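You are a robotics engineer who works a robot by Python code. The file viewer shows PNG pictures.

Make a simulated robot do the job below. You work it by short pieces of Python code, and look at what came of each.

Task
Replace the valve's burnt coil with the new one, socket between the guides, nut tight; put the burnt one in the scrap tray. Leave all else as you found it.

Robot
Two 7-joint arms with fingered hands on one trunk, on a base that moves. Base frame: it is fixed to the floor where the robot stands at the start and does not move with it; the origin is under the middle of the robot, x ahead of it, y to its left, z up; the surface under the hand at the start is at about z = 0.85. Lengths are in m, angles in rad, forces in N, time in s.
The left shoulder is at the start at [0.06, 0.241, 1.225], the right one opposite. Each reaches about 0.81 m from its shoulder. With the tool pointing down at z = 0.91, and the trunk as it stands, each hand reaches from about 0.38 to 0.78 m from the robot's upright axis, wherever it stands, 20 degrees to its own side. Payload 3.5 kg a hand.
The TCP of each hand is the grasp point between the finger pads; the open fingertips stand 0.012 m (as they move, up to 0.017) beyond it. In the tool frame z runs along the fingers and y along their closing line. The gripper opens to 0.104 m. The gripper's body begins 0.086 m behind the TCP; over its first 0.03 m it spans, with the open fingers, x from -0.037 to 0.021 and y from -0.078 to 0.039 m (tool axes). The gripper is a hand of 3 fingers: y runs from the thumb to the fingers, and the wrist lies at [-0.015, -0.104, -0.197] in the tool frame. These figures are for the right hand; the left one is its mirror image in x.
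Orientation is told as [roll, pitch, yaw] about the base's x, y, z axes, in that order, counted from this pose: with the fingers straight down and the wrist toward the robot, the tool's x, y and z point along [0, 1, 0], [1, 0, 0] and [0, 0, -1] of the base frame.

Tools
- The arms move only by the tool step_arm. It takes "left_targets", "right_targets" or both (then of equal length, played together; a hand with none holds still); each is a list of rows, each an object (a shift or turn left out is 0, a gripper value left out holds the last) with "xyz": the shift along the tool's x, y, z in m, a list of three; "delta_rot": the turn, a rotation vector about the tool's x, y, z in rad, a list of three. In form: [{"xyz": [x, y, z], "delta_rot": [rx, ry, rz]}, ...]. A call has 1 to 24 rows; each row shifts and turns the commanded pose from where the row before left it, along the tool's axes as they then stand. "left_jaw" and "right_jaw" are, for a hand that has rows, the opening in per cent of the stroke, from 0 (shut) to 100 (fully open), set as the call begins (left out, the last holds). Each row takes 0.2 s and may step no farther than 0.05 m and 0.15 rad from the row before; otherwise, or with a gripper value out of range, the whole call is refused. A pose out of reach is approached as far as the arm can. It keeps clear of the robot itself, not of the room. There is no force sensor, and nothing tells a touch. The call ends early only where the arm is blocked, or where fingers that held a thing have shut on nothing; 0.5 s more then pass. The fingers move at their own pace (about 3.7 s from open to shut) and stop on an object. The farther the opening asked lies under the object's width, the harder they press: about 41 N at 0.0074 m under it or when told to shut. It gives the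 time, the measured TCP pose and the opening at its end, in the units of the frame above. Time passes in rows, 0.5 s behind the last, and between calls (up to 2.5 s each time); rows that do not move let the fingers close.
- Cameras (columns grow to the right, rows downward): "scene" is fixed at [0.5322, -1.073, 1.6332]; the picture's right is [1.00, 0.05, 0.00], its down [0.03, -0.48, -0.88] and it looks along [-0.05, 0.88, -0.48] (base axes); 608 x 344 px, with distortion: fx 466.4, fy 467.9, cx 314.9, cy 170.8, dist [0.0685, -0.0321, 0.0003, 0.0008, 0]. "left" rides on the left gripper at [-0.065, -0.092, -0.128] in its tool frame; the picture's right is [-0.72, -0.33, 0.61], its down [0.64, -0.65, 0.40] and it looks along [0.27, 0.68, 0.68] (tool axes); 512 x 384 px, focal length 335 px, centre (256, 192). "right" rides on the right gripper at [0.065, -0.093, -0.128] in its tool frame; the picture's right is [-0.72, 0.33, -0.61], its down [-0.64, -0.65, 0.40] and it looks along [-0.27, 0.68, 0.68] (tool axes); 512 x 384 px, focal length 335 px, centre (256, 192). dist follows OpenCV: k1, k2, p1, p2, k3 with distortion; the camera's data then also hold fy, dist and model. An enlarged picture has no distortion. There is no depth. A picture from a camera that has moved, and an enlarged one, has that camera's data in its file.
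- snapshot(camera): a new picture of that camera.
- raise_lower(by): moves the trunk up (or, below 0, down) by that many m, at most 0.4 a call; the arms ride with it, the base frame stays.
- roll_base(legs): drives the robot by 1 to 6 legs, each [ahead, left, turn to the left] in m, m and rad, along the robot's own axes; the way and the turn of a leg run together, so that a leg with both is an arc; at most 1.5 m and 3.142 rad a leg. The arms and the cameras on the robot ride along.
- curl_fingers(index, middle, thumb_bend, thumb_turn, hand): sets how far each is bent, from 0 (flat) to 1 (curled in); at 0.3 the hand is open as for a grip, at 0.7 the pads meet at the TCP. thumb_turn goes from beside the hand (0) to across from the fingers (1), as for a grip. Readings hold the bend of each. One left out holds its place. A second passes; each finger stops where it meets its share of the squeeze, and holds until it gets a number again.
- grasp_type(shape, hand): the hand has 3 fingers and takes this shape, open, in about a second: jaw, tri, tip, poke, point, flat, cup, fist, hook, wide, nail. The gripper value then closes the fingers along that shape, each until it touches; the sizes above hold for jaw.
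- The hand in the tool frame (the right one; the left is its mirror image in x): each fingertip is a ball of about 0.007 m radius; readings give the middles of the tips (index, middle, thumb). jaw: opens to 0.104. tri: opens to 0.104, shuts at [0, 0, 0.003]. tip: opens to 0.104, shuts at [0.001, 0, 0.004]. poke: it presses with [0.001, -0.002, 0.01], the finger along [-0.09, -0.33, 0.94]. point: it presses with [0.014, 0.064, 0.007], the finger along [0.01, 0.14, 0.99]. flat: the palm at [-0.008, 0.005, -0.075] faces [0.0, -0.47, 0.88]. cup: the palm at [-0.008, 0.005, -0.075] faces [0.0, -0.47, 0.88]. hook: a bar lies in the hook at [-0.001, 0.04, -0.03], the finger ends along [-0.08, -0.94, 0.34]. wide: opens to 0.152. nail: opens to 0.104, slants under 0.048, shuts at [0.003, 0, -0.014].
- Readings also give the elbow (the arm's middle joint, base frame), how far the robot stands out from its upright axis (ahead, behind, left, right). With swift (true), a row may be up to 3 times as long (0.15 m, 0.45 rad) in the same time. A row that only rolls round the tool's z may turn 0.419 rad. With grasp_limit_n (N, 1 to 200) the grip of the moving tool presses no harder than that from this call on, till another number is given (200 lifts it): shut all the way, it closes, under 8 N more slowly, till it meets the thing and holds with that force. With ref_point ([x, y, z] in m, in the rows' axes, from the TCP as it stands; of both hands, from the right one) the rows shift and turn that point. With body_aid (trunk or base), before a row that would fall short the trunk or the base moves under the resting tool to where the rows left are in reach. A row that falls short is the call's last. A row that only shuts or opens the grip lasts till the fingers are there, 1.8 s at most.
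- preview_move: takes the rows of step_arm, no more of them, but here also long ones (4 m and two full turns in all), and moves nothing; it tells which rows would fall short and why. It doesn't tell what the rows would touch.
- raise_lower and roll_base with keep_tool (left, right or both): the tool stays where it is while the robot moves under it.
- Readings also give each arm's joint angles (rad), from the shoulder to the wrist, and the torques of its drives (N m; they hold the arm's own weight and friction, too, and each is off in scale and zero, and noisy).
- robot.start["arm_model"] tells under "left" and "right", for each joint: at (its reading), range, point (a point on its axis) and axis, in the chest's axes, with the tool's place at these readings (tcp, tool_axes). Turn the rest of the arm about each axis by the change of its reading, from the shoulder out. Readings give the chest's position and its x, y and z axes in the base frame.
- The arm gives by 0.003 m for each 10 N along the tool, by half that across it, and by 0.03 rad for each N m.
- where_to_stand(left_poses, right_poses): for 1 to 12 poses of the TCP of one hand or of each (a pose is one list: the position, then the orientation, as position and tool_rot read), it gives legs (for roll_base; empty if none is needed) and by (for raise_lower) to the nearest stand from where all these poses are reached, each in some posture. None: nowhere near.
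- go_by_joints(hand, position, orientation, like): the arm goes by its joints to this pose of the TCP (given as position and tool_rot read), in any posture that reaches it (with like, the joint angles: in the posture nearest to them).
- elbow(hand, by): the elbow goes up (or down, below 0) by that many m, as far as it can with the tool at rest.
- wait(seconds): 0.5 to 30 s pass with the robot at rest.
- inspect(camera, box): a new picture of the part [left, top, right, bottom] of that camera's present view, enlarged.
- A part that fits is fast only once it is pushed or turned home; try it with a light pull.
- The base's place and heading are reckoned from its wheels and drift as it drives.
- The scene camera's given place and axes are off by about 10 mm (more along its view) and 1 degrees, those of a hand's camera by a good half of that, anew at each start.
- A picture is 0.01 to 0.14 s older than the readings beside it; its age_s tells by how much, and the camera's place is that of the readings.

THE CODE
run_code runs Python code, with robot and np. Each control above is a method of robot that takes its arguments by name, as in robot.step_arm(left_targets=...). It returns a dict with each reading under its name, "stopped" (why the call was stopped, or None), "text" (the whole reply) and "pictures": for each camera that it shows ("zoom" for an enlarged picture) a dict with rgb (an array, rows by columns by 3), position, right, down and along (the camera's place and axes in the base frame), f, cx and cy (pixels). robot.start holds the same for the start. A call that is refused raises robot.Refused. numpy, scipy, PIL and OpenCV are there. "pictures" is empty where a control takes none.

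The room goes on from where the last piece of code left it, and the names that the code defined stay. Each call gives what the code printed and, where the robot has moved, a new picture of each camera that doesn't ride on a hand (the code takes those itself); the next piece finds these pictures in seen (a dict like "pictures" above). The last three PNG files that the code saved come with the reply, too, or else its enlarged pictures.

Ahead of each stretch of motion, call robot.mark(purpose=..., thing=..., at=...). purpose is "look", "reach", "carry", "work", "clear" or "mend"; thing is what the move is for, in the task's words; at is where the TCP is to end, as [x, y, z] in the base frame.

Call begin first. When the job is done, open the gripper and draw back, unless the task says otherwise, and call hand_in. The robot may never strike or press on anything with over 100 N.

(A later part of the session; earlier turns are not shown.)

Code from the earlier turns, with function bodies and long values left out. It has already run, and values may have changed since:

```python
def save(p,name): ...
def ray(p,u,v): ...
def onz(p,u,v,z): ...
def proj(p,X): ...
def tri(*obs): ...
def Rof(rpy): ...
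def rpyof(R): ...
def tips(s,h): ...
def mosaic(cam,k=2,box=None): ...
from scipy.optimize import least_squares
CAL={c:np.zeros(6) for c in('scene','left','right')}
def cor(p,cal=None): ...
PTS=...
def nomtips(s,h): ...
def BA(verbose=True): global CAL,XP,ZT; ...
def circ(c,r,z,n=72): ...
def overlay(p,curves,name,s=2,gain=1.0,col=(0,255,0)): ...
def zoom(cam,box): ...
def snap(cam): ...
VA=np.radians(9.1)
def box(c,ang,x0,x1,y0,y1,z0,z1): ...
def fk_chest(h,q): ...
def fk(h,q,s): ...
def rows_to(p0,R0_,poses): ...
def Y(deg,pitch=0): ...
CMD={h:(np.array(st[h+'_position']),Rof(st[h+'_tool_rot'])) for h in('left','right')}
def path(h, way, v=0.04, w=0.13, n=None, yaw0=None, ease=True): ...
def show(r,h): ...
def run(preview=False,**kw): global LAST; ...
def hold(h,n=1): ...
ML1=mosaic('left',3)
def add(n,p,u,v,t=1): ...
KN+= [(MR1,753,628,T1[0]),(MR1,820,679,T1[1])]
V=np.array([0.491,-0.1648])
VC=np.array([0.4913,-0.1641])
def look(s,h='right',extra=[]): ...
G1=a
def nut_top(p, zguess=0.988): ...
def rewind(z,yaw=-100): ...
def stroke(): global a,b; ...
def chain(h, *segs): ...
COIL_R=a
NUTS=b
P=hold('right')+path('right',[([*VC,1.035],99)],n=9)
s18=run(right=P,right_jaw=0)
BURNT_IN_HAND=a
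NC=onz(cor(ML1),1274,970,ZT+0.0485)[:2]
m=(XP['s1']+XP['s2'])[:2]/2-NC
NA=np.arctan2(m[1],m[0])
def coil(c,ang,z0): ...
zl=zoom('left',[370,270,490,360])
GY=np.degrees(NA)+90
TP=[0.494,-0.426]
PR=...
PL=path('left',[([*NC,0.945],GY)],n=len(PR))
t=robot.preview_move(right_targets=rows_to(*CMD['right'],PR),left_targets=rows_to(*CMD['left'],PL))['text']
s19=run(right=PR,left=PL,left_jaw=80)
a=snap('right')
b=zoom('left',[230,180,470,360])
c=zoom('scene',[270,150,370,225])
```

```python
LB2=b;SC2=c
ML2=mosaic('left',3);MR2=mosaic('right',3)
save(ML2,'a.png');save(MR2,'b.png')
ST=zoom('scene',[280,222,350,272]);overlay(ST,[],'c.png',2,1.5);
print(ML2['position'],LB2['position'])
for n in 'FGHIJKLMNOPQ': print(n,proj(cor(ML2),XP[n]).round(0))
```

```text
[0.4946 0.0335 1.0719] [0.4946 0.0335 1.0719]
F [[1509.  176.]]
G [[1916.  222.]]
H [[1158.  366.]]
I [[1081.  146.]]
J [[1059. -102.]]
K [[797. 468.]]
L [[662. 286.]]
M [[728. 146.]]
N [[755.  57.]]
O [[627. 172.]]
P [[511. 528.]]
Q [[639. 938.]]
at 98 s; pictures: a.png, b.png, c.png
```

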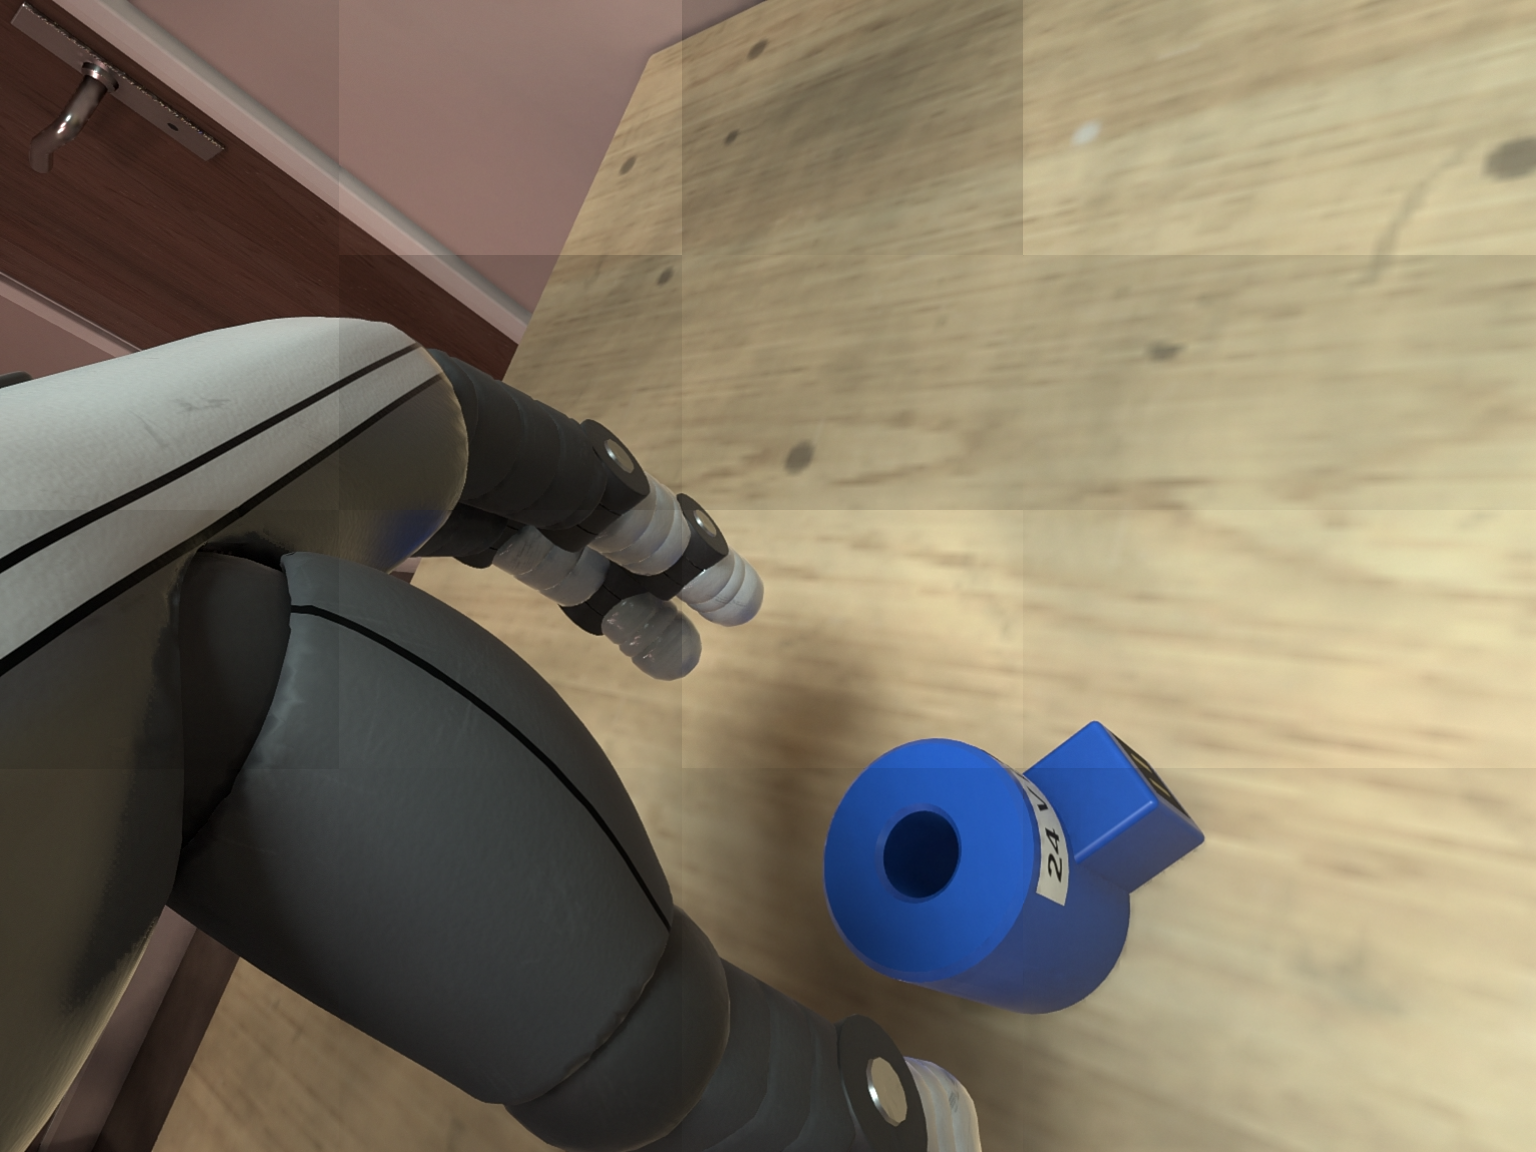

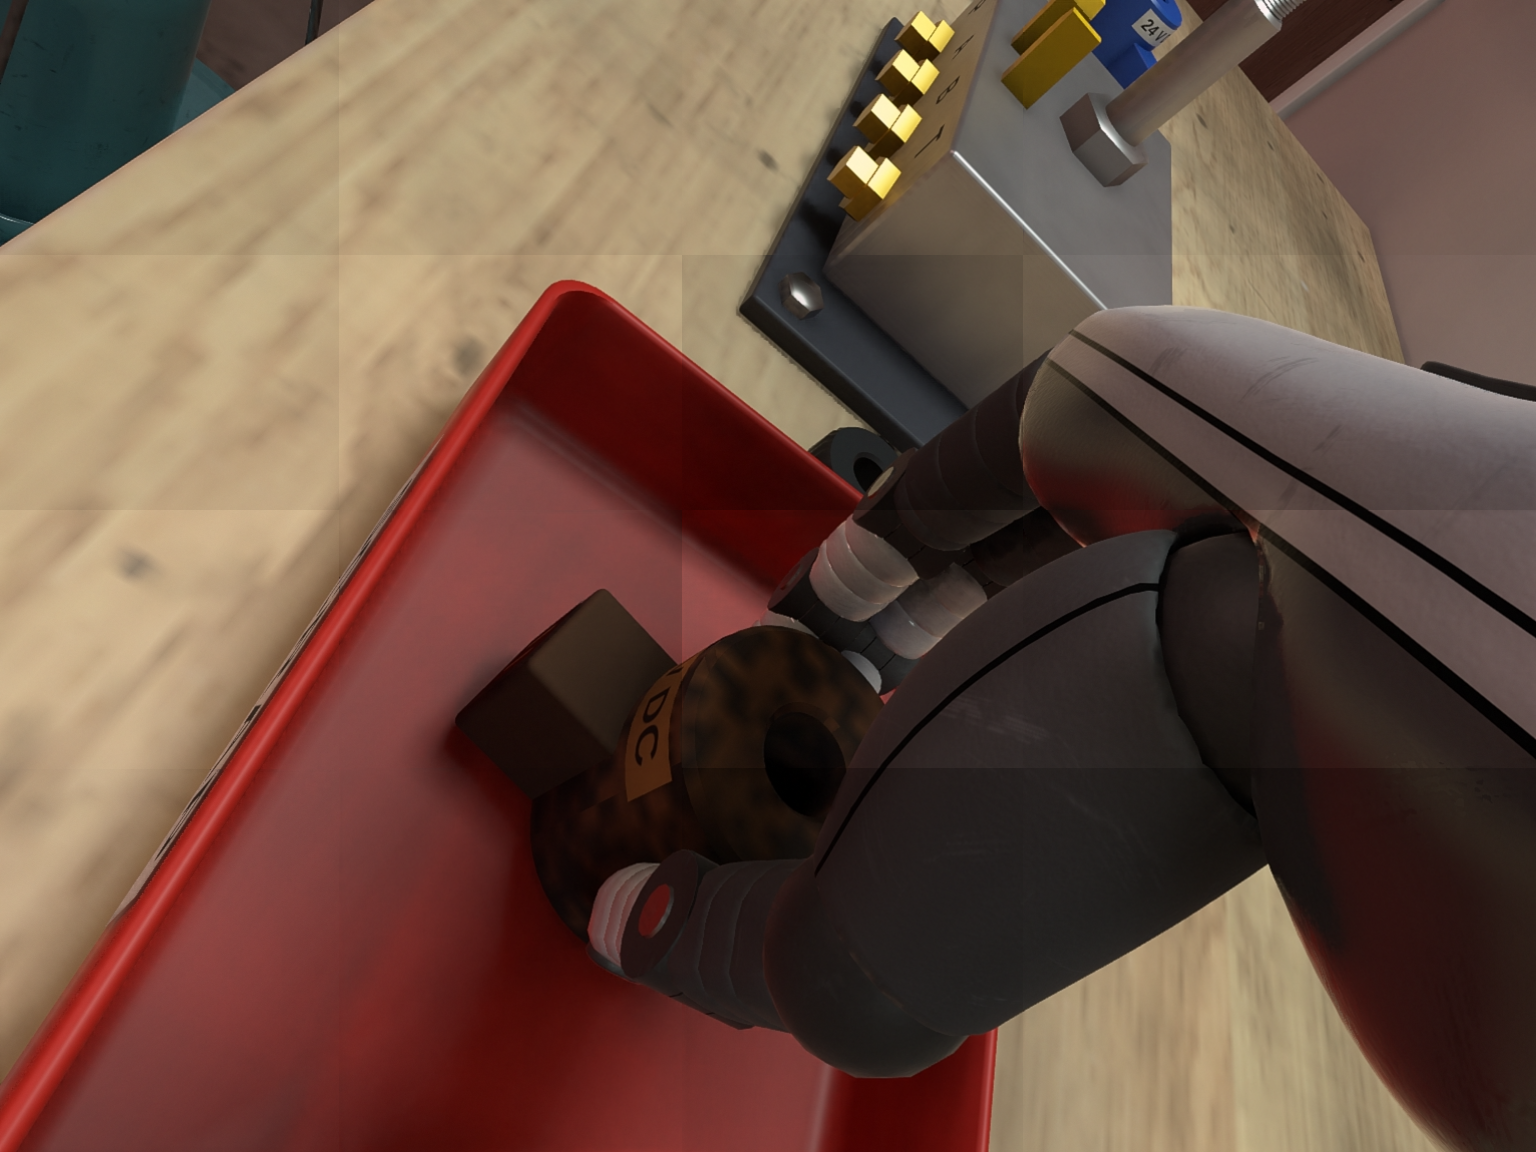

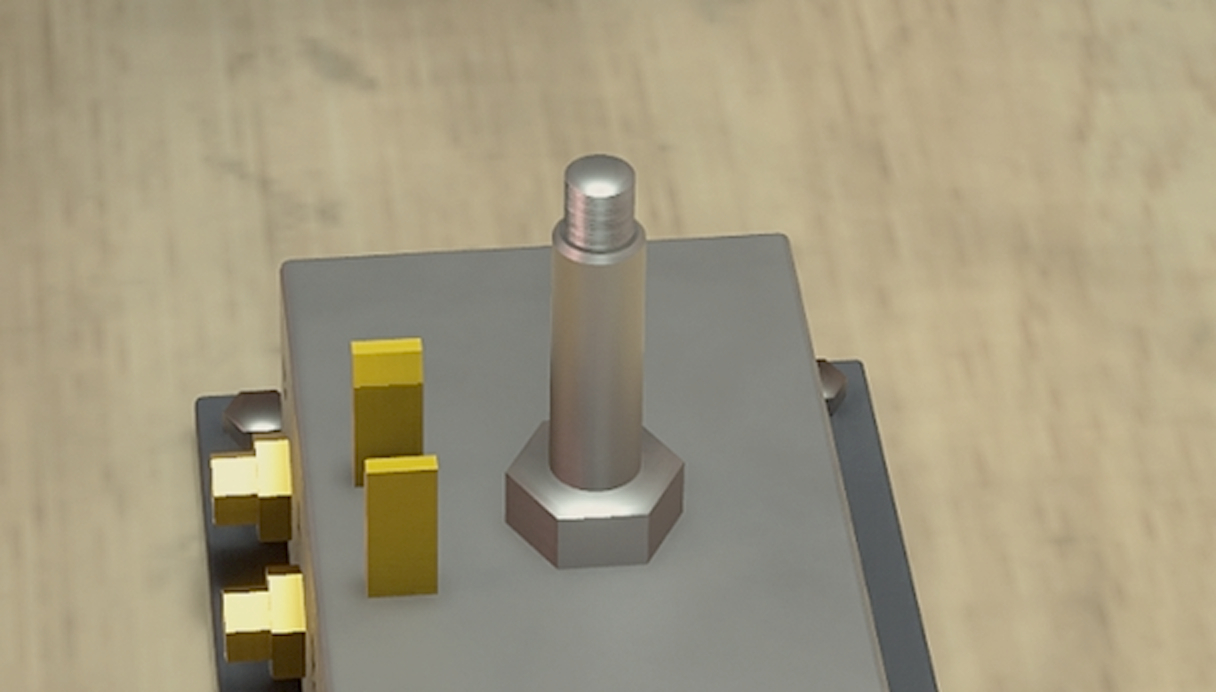

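```python
for n,u,v in[('F',1515,159),('H',1163,351),('I',1086,132),('K',800,457),('L',665,276),('M',731,137),('N',758,49),('O',628,164),('s1',1095,722),('s2',1156,802)]: add(n,ML2,u,v)
add('nc',ML2,919,853,0);add('nc',ML1,1273,969,0);add('nc',SC2,606/2,429/2,0)
add('pnl',MR2,745,305);add('bnl',MR2,954,152)
# guide corners
add('g1',ST,364/2,459/2,0);add('g1',COIL_R,247/2,419/2,0);add('g1',BURNT_IN_HAND,168/2,502/2,0);add('g1',MR2,1078,8,0)
add('g2',ST,368/2,597/2,0);add('g2',COIL_R,170/2,487/2,0);add('g2',BURNT_IN_HAND,117/2,551/2,0);add('g2',MR2,1002,78,0)
add('g3',ST,438/2,593/2,0);add('g3',COIL_R,230/2,529/2,0);add('g3',BURNT_IN_HAND,167/2,585/2,0);add('g3',MR2,1028,108,0)
add('g4',ST,351/2,341/2,0);add('g4',COIL_R,351/2,273/2,0);add('g4',BURNT_IN_HAND,269/2,374/2,0)
add('bfl',ST,281/2,261/2,0);add('bfl',COIL_R,393/2,115/2,0);add('bfl',BURNT_IN_HAND,341/2,204/2,0)
add('pfl',ST,196/2,398/2,0);add('pfl',COIL_R,303/2,112/2,0);add('pfl',BURNT_IN_HAND,282/2,179/2,0)
add('nut',G1,579/2,369/2)
T19=tips(s19,'left');KN+=[(SC2,704/2,268/2,T19[0]),(SC2,660/2,254/2,T19[1]),(SC2,510/2,384/2,T19[2])]
KH=[(ML2,732,595,T19[0]),(ML2,669,648,T19[1])]+[k for k in KN if k[0]['cam']!='scene'];KN=[k for k in KN if k[0]['cam']=='scene']
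OFF={}
def key(p): return None if p['cam']=='scene' else (p['cam'],)+tuple(np.round(p['position'],4))
cor0=cor
def cor(p,cal=None,off=None):
    c=(cal or CAL)[p['cam']].copy()
    o=(OFF if off is None else off).get(key(p))
    if o is not None: c=c+o
    return cor0(p,{p['cam']:c})
def BA(verbose=True):
    global CAL,ZT,XP,OFF
    names=list(PTS);keys=sorted({key(p) for n in names for p,_,_ in PTS[n][1]}-{None})
    X0=[tri(*[(cor(p),u,v) for p,u,v in PTS[n][1]])[0] for n in names];nk=19+6*len(keys)
    x0=np.concatenate([CAL['scene'],CAL['left'],CAL['right'],[0.85],np.zeros(6*len(keys)),np.ravel(X0)])
    def res(x):
        cal={'scene':x[:6],'left':x[6:12],'right':x[12:18]};off={k:x[19+6*i:25+6*i] for i,k in enumerate(keys)};cache={}
        def C(p):
            if id(p) not in cache: cache[id(p)]=cor(p,cal,off)
            return cache[id(p)]
        r=[x[:3]/[.01,.01,.015],x[3:6]/0.015,x[6:9]/.005,x[9:12]/.009,x[12:15]/.005,x[15:18]/.009]
        r+=[o/[.0008,.0008,.0008,.0025,.0025,.0025] for o in off.values()]
        for i,n in enumerate(names):
            X=x[nk+3*i:nk+3+3*i]
            for p,u,v in PTS[n][1]:
                d=np.linalg.norm(X-p['position']);r.append((proj(C(p),X)[0]-[u,v])/p['f']/(0.0005+0.0003/d))
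            if PTS[n][0]: r.append([(X[2]-x[18])/0.0002])
        for p,u,v,X in KN+KH:
            q=cor0(p,cal);d=np.linalg.norm(X-q['position'])
            r.append((proj(q,X)[0]-[u,v])/p['f']*d/0.001)
        return np.concatenate(r)
    s=least_squares(res,x0,x_scale=0.01,loss='soft_l1',max_nfev=25)
    x=s.x;CAL={'scene':x[:6],'left':x[6:12],'right':x[12:18]};ZT=x[18];OFF={k:x[19+6*i:25+6*i] for i,k in enumerate(keys)}
    XP={n:x[nk+3*i:nk+3+3*i] for i,n in enumerate(names)}
    if verbose:
        print('cost',s.cost,len(s.fun),'max',np.abs(s.fun).max());print(CAL,ZT)
        for k in keys: print(k[0],np.array(k[1:]),OFF[k]*1000)
        for n in names:
            if not PTS[n][0]: print(n,XP[n])
BA()
m=(XP['s1']+XP['s2'])[:2]/2-XP['nc'][:2];print(np.degrees(np.arctan2(m[1],m[0])))
print(onz(cor0(ML2),919,853,XP['nc'][2]))
```

```text
cost 28.164740687223816 348 max 2.132559866639351
{'scene': array([ 0.0004, -0.0117,  0.009 ,  0.0057,  0.0062, -0.012 ]), 'left': array([-0.0011, -0.0009,  0.0066,  0.012 ,  0.004 , -0.011 ]), 'right': array([ 0.0049, -0.0013,  0.0019, -0.007 , -0.0006,  0.0006])} 0.8491044328780549
left [ 0.3804 -0.0587  1.3749] [-0.0039  0.0468 -0.0485  0.2381 -0.3802  0.0764]
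left [0.413  0.0536 1.3383] [ 0.1793 -0.5805  0.1548  1.0453  0.4402 -1.1808]
left [0.4946 0.0335 1.0719] [-0.3401  0.8547  0.0104 -1.1668 -0.0157  0.4111]
right [ 0.3614 -0.2893  1.296 ] [ 0.1341 -0.2612 -0.255   0.8198  0.8524  2.5682]
right [ 0.3964 -0.0996  1.1126] [-0.0901 -0.0624  0.0096  0.103  -0.1436  0.0314]
right [ 0.4364 -0.5231  1.0157] [-0.3261 -0.1659  0.2535 -0.4978 -0.8337 -0.706 ]
right [ 0.4402 -0.2673  1.0857] [-0.0727  0.3727  0.1893 -1.192  -0.1554  0.0336]
right [ 0.4403 -0.2662  1.1618] [-0.2441  0.3249 -0.3776 -0.3031 -1.1272 -0.0685]
right [ 0.5698 -0.0847  1.1626] [ 0.522   0.5108  0.139  -0.6901  1.0479 -1.0536]
right [ 0.5701 -0.0849  1.1119] [ 0.1126  0.1027 -0.0178 -0.1676  0.1766 -0.0406]
right [ 0.5701 -0.0846  1.1306] [-0.1032 -0.2336  0.0428  0.4059 -0.1693  0.0748]
pnr [ 0.5718 -0.2614  0.8556]
pnl [ 0.4448 -0.2822  0.8537]
bnr [ 0.5468 -0.2347  0.9106]
pfr [ 0.5364 -0.0454  0.8558]
bfr [ 0.5211 -0.0792  0.911 ]
bnl [ 0.4548 -0.2501  0.9119]
nut [ 0.4907 -0.1639  0.9876]
s1 [0.5293 0.1352 0.8798]
s2 [0.5184 0.1177 0.8801]
nc [0.4908 0.1483 0.8983]
g1 [ 0.4523 -0.1856  0.9396]
g2 [ 0.4529 -0.1895  0.9132]
g3 [ 0.4647 -0.1877  0.9132]
g4 [ 0.4472 -0.1546  0.9403]
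bfl [ 0.429  -0.0961  0.9124]
pfl [ 0.4094 -0.0696  0.8593]
-33.60008259892864
[0.492  0.1485 0.8983]
at 98 s; pictures: none, as the robot has not moved
```

```python
GY=56.5;LG=np.array([0.4940,0.1484])
robot.mark(purpose='clear',thing='burnt coil',at=[*TP,0.935])
s20=run(right=[([*TP,0.8865+0.0003*i],Y(94)) for i in(1,2,3)],right_jaw=66)
robot.mark(purpose='reach',thing='new coil',at=[0.492,0.148,0.883])
s21=run(right=path('right',[([*TP,0.935],94)],n=7),left=path('left',[([*LG,0.92],GY),([*LG,0.8845],GY)],n=7))
a=snap('right');overlay(a,[],'a.png',2,1.3)
NC=XP['nc'][:2];NA=np.radians(-33.5)
b=zoom('left',[170,150,410,330]);overlay(b,coil(NC,NA,ZT)+[t[None] for t in tips(s21,'left')],'b.png',2,1.2)
c=zoom('scene',[280,165,360,225]);overlay(c,coil(NC,NA,ZT)+[t[None] for t in tips(s21,'left')],'c.png',2,1.4);
```

```text
right t 100.0 stop None pos [0.4935, -0.4279, 0.8871] cmd [ 0.494  -0.426   0.8874] rot [ 0.1  0.1 94.2] cmd [ 0.  0. 94.] open 0.0673
  tips [[0.0058, 0.0411, 0.0035], [-0.0112, 0.042, 0.0041], [0.0, -0.0424, 0.0031]] bend [0.44, 0.43, 0.44, 0.99]
  q [1.471, 0.911, -1.78, 0.777, 2.388, -1.421, -1.962] tau [12.15, 2.16, 3.91, -0.78, 0.41, -0.33, 0.11] chest [0.0402, -0.0004, 1.2263] base [0.001, 0.0033, -0.002]
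left t 101.8 stop None pos [0.4933, 0.1486, 0.885] cmd [0.494  0.1484 0.8845] rot [ 0.2  0.1 56.7] cmd [ 0.   0.  56.5] open 0.0844
  tips [[-0.0055, 0.0479, 0.0035], [0.0107, 0.0482, 0.0041], [-0.0004, -0.0501, 0.0031]] bend [0.38, 0.38, 0.37, 0.99]
  q [1.674, 0.309, -2.047, 1.693, 1.08, -1.6, 2.489] tau [14.24, -0.28, 6.31, -0.64, -0.29, -0.48, -0.04] chest [0.04, -0.0018, 1.2275] base [0.001, 0.0033, -0.002]
right t 101.8 stop None pos [0.4951, -0.427, 0.9351] cmd [ 0.494 -0.426  0.935] rot [ 0.   0.2 94.1] cmd [ 0.  0. 94.] open 0.0673
  tips [[0.0058, 0.0411, 0.0035], [-0.0112, 0.042, 0.0041], [0.0, -0.0424, 0.0031]] bend [0.44, 0.43, 0.44, 0.99]
  q [1.606, 0.967, -1.833, 0.881, 2.384, -1.456, -1.876] tau [12.06, 0.62, 4.23, -1.04, 0.46, -0.27, -0.02] chest [0.04, -0.0018, 1.2275] base [0.001, 0.0033, -0.002]
at 102 s; pictures: scene, a.png, b.png, c.png
```

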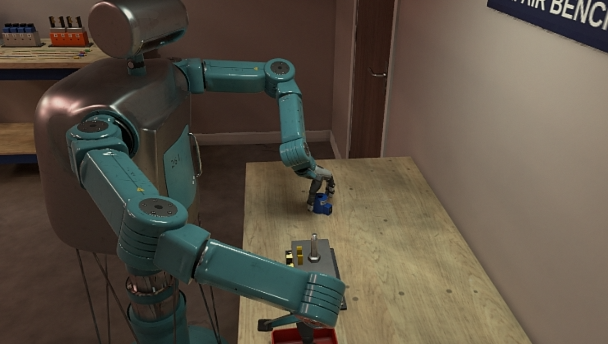

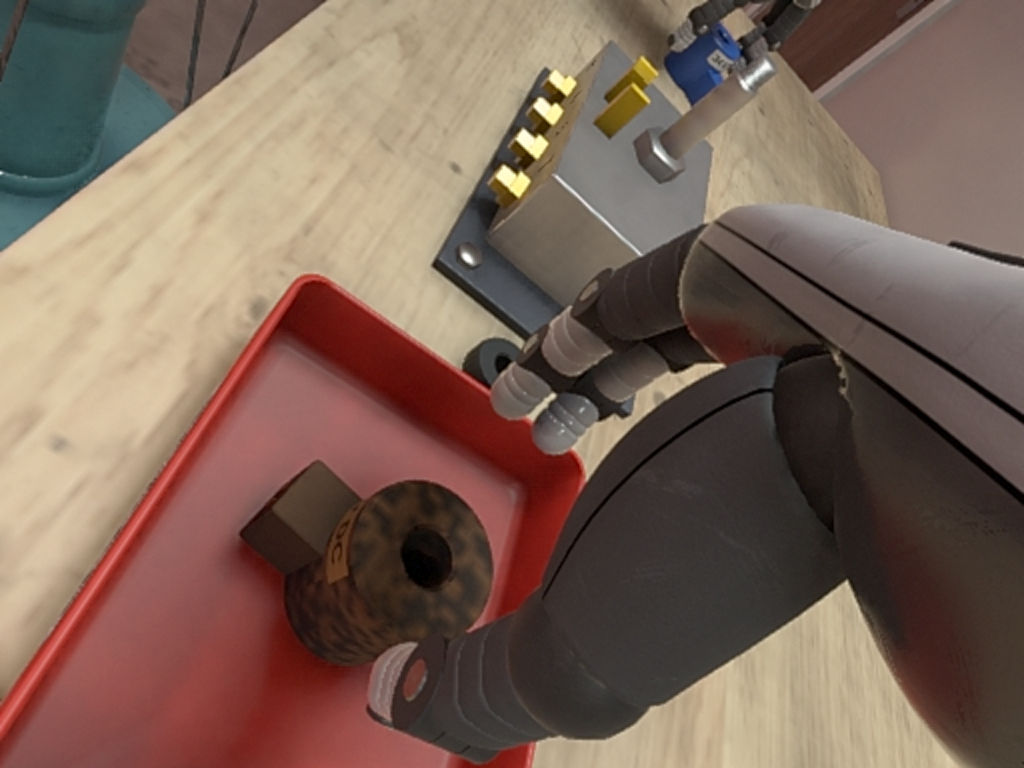

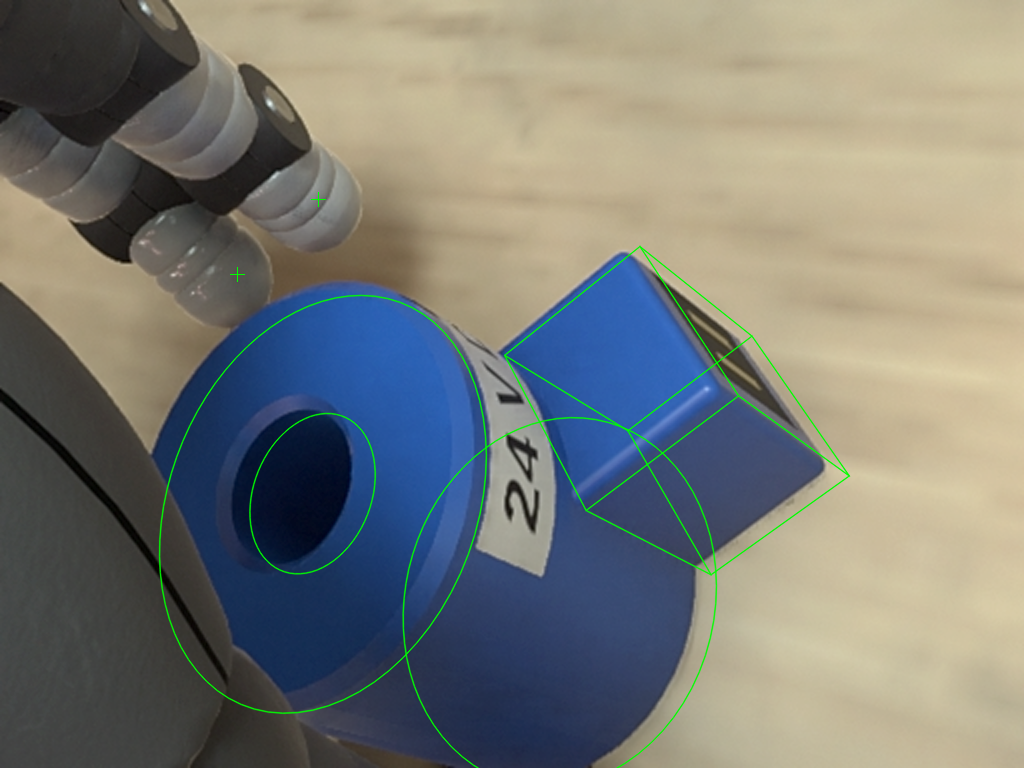

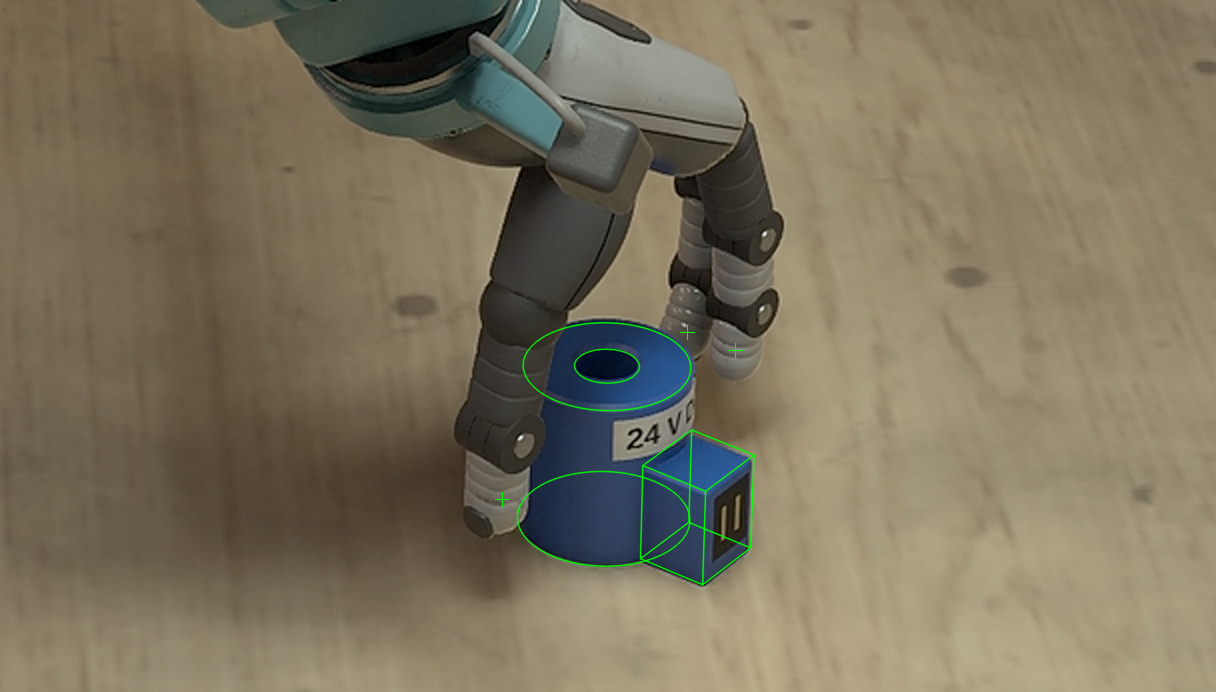

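```python
LB3=b;SC3=c
def intool(s,h,X): return Rof(s[h+'_tool_rot']).T@(np.array(X)-s[h+'_position'])
for z in(0.8983,0.8995): print(onz(cor(b),289/2,484/2,z),intool(s21,'left',onz(cor(b),289/2,484/2,z)))
print(intool(s21,'left',b['position']))
ct=intool(s21,'left',onz(cor(b),289/2,484/2,0.899))
assert abs(ct[0]-0.002)<0.003 and abs(ct[1])<0.004
s22=run(left=hold('left',2),left_jaw=0,grasp_limit_n=25)
b=zoom('left',[170,150,410,350]);overlay(b,coil(NC,NA,ZT)+[t[None] for t in tips(s22,'left')],'b.png',2,1.2)
c=zoom('scene',[280,165,360,225]);overlay(c,coil(NC,NA,ZT)+[t[None] for t in tips(s22,'left')],'c.png',2,1.4);
```

```text
[0.4904 0.1509 0.8983] [ 0.0037  0.0003 -0.0133]
[0.4905 0.1497 0.8995] [ 0.003  -0.0007 -0.0145]
[-0.0639 -0.0916 -0.1268]
left t 104.5 stop None pos [0.4933, 0.1486, 0.8852] cmd [0.494  0.1484 0.8845] rot [ 0.2  0.1 56.7] cmd [ 0.   0.  56.5] open 0.0362
  tips [[-0.0056, 0.0242, 0.0042], [0.0109, 0.0244, 0.0035], [0.0004, -0.0304, 0.0027]] bend [0.56, 0.57, 0.55, 1.0]
  q [1.674, 0.309, -2.047, 1.693, 1.079, -1.6, 2.489] tau [14.4, -1.02, 5.82, -0.79, -0.26, -0.59, -0.01] chest [0.04, -0.0019, 1.2275] base [0.001, 0.0033, -0.002]
at 105 s; pictures: scene, b.png, c.png
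```

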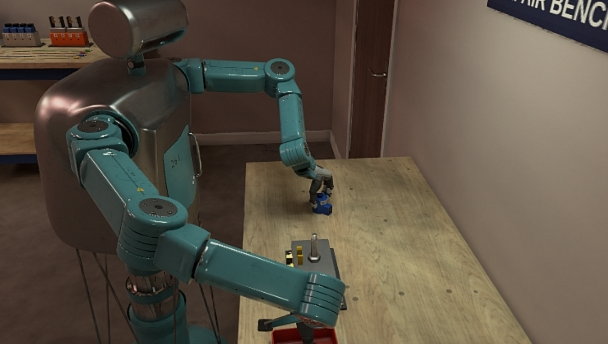

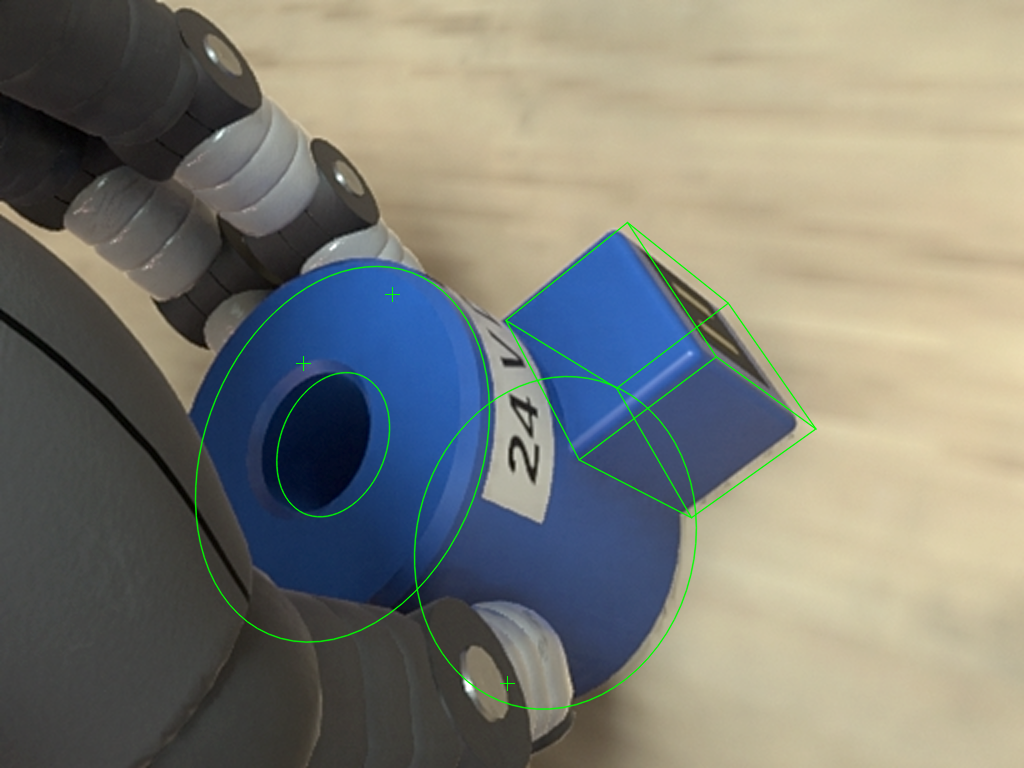

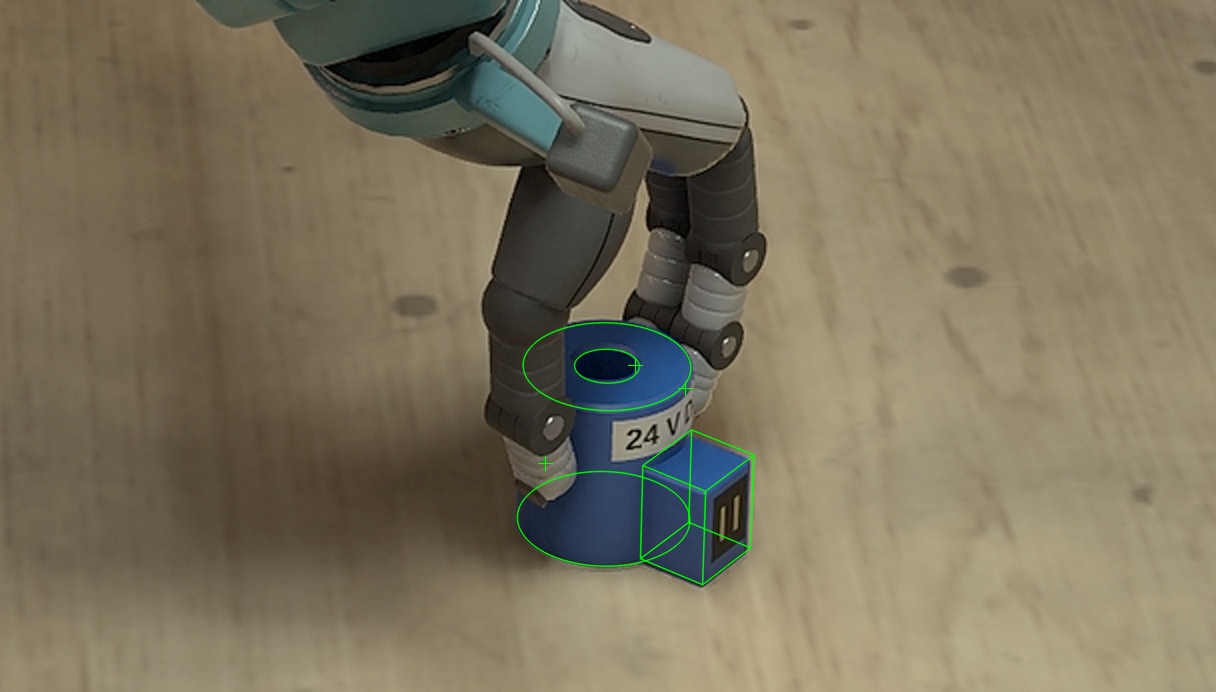

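```python
LB4=b
V=np.array([0.4907,-0.1640]);LV=np.array([0.4893,-0.1662]);PY=-80.9
P=path('left',[([*LG,0.915],GY-4),([0.492,0.06,1.025],0),([0.49,-0.10,1.052],-60),([*LV,1.034],PY)],v=0.036,w=0.135)
print(np.array([[*p,np.degrees(rpyof(R)[2])] for p,R in P]))
t=robot.preview_move(left_targets=rows_to(*CMD['left'],P))['text'];print(t)
assert t.startswith('every')
robot.mark(purpose='carry',thing='new coil',at=[*map(float,LV),0.96])
s23=run(left=P)
def look3(s):
    a=zoom('left',[170,150,410,350]);b=zoom('scene',[275,200,355,270]);c=zoom('right',[290,0,450,120])
    overlay(a,[],'a.png',2,1.2);overlay(b,[],'b.png',2,1.4);overlay(c,[],'c.png',2,1.3);return a,b,c
a,b,c=look3(s23)
```

```text
[[  0.494    0.1484   0.9003  54.7283]
 [  0.494    0.1474   0.9283  49.2718]
 [  0.4938   0.14     0.9533  41.7474]
 [  0.4935   0.1286   0.9729  34.223 ]
 [  0.4932   0.115    0.9889  26.6986]
 [  0.4928   0.1      1.0022  19.1743]
 [  0.4925   0.0844   1.013   11.6499]
 [  0.4922   0.0686   1.0215   4.1255]
 [  0.4919   0.0528   1.0275  -3.3989]
 [  0.4916   0.0358   1.0329 -10.9233]
 [  0.4914   0.0173   1.0377 -18.4476]
 [  0.4911  -0.0024   1.0421 -25.972 ]
 [  0.4909  -0.0231   1.0458 -33.4964]
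 [  0.4906  -0.0445   1.0487 -41.0208]
 [  0.4904  -0.0663   1.0508 -48.5452]
 [  0.4901  -0.0884   1.0518 -56.0695]
 [  0.4899  -0.1107   1.0512 -63.5939]
 [  0.4896  -0.1343   1.0455 -71.1183]
 [  0.4894  -0.1551   1.0381 -77.514 ]
 [  0.4893  -0.1662   1.034  -80.9   ]]
every row is in reach
left fingertips at the last pose, as now bent (base frame): [[0.488, -0.19, 1.03], [0.505, -0.188, 1.03], [0.485, -0.136, 1.031]]
left t 109.0 stop None pos [0.4885, -0.1654, 1.0351] cmd [ 0.4893 -0.1662  1.034 ] rot [  0.    0.  -80.6] cmd [  0.    0.  -80.9] open 0.0334
  tips [[-0.0056, 0.0242, 0.0042], [0.0109, 0.0244, 0.0035], [0.0, -0.0287, 0.0035]] bend [0.57, 0.57, 0.55, 1.0]
  q [1.724, -0.079, -1.618, 1.121, 1.791, -0.915, -0.267] tau [15.57, -0.54, 7.96, -1.46, 0.33, 0.82, 0.01] chest [0.04, -0.0018, 1.2272] base [0.001, 0.0033, -0.002]
at 109 s; pictures: scene, a.png, b.png, c.png
```

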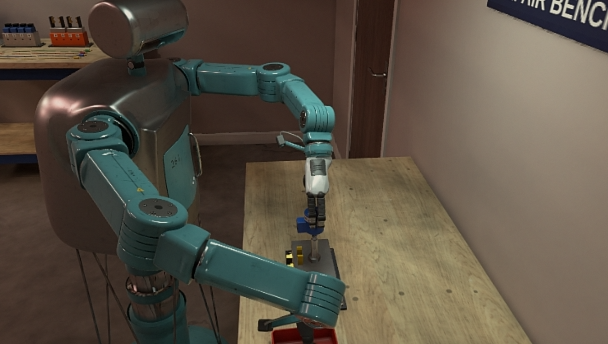

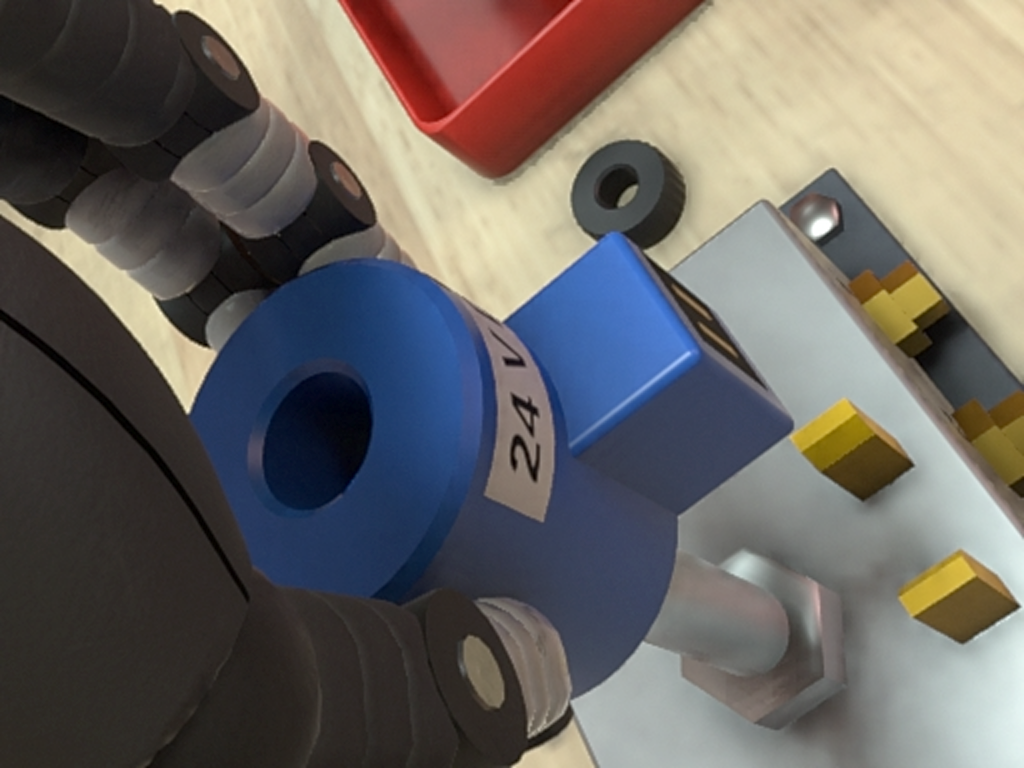

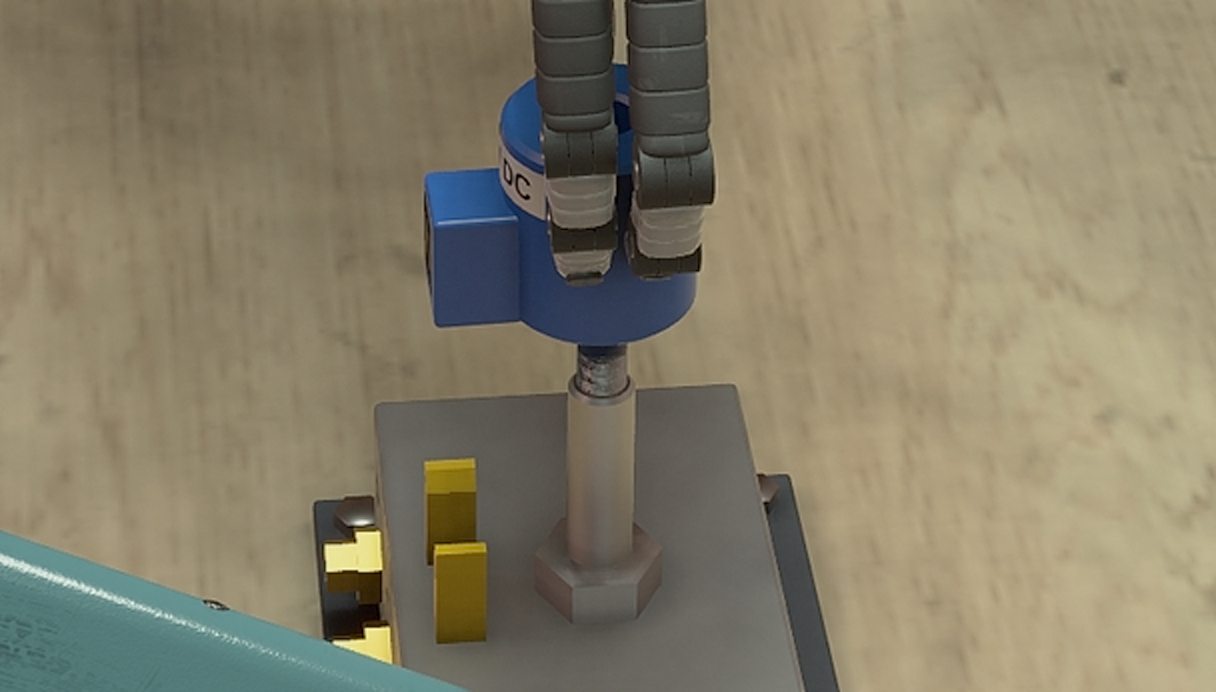

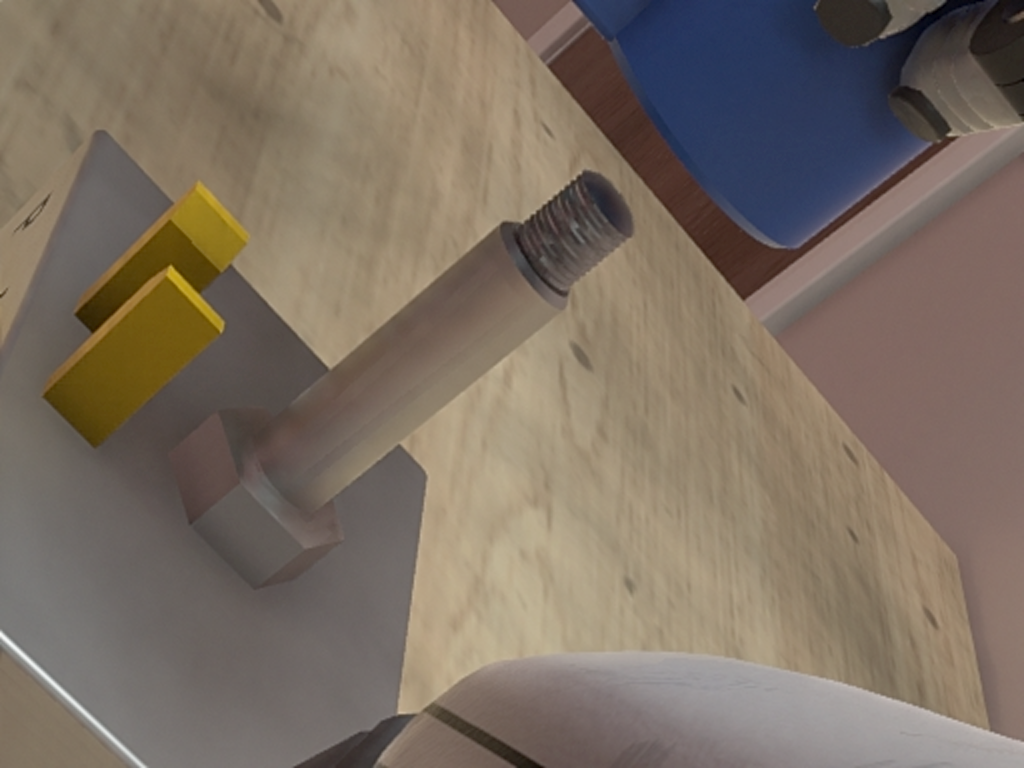

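```python
H1=(a,b,c)
for n,u,v in[('pnl',833,168),('bnl',765,200),('g1',846,399),('g4',975,572)]: add(n,a,u/2,v/2)
for n,u,v in[('g1',171,266),('g2',44,397),('g3',96,446),('g4',200,181),('bfl',101,130),('bfr',427,474)]: add(n,c,u/2,v/2)
add('nd',a,617/2,186/2,0);add('nd',NUTS,533/2,407/2,0)
add('nc',LB3,289/2,484/2);add('s1',LB3,625/2,253/2);add('s2',LB3,709/2,388/2)
add('h1',a,617/2,233/2,0);add('h1',b,431/2,222/2,0)
add('h2',a,696/2,351/2,0);add('h2',b,427/2,173/2,0)
BA()
V=XP['nut'][:2].copy()
def stem(V): return [circ(V,0.008,0.9235),circ(V,0.008,0.971),circ(V,0.006,0.984)]
for p,n in zip(H1,'abc'): overlay(p,stem(V)+coil(V,VA+np.pi,0.9995),n+'.png',2,1.3)
```

```text
cost 39.749903414376575 404 max 2.906581978700142
{'scene': array([ 0.0004, -0.0116,  0.0083,  0.0058,  0.0062, -0.0124]), 'left': array([-0.0006, -0.0013,  0.0063,  0.0112,  0.0031, -0.0111]), 'right': array([ 0.0051, -0.0013,  0.0016, -0.0065, -0.0011,  0.0011])} 0.8489211125576976
left [ 0.3804 -0.0587  1.3749] [-0.1216  0.0117  0.0191  0.2822 -0.6744  0.1845]
left [ 0.4097 -0.0849  1.1624] [ 0.5627 -0.4407  0.0239  0.5817  1.632  -0.1339]
left [0.413  0.0536 1.3383] [ 0.0495 -0.5924  0.1637  1.1187 -0.144  -0.96  ]
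left [0.4946 0.0335 1.0719] [-0.74    0.9187  0.235  -1.0825 -0.2225  0.6003]
left [0.4969 0.037  1.0118] [ 1.1609  0.2691 -0.2845 -0.4783  0.9488 -0.3359]
right [ 0.3614 -0.2893  1.296 ] [ 0.2848 -0.2164 -0.114   1.4256  1.2338  0.6504]
right [ 0.3964 -0.0996  1.1126] [-0.2365 -0.1397  0.0199  0.2284 -0.368   0.0786]
right [ 0.4362 -0.5244  1.0634] [ 0.3672 -0.2538 -0.0945  0.9156  0.3993  0.0549]
right [ 0.4364 -0.5231  1.0157] [-0.3542 -0.1709  0.4084 -0.7125 -1.0859 -0.7151]
right [ 0.4402 -0.2673  1.0857] [-0.0536  0.4851  0.1216 -1.2473  0.0223  0.0288]
right [ 0.4403 -0.2662  1.1618] [-0.1122  0.3006 -0.6343 -0.5062 -0.6043  0.1303]
right [ 0.5698 -0.0847  1.1626] [ 0.4354  0.5779  0.224  -1.5401  0.798  -0.1328]
right [ 0.5701 -0.0849  1.1119] [-0.009   0.1683 -0.0343 -0.2742 -0.0157 -0.0048]
right [ 0.5701 -0.0846  1.1306] [-0.2069 -0.1662  0.0194  0.2882 -0.3439  0.104 ]
pnr [ 0.572  -0.2615  0.8555]
pnl [ 0.4449 -0.2829  0.8546]
bnr [ 0.5469 -0.2348  0.9103]
pfr [ 0.5366 -0.0453  0.8557]
bfr [ 0.5212 -0.0792  0.9114]
bnl [ 0.4548 -0.2494  0.9115]
nut [ 0.4907 -0.1638  0.9876]
s1 [0.5295 0.1355 0.8793]
s2 [0.5183 0.1178 0.8807]
nc [0.4909 0.1485 0.8984]
g1 [ 0.4526 -0.1863  0.9402]
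g2 [ 0.453  -0.1894  0.913 ]
g3 [ 0.4647 -0.1878  0.9132]
g4 [ 0.4472 -0.1532  0.9388]
bfl [ 0.429  -0.0952  0.9114]
pfl [ 0.4093 -0.0689  0.8587]
nd [ 0.4988 -0.309   0.8634]
h1 [ 0.4521 -0.1805  1.0285]
h2 [ 0.4488 -0.161   1.0285]
at 109 s; pictures: a.png, b.png, c.png
```

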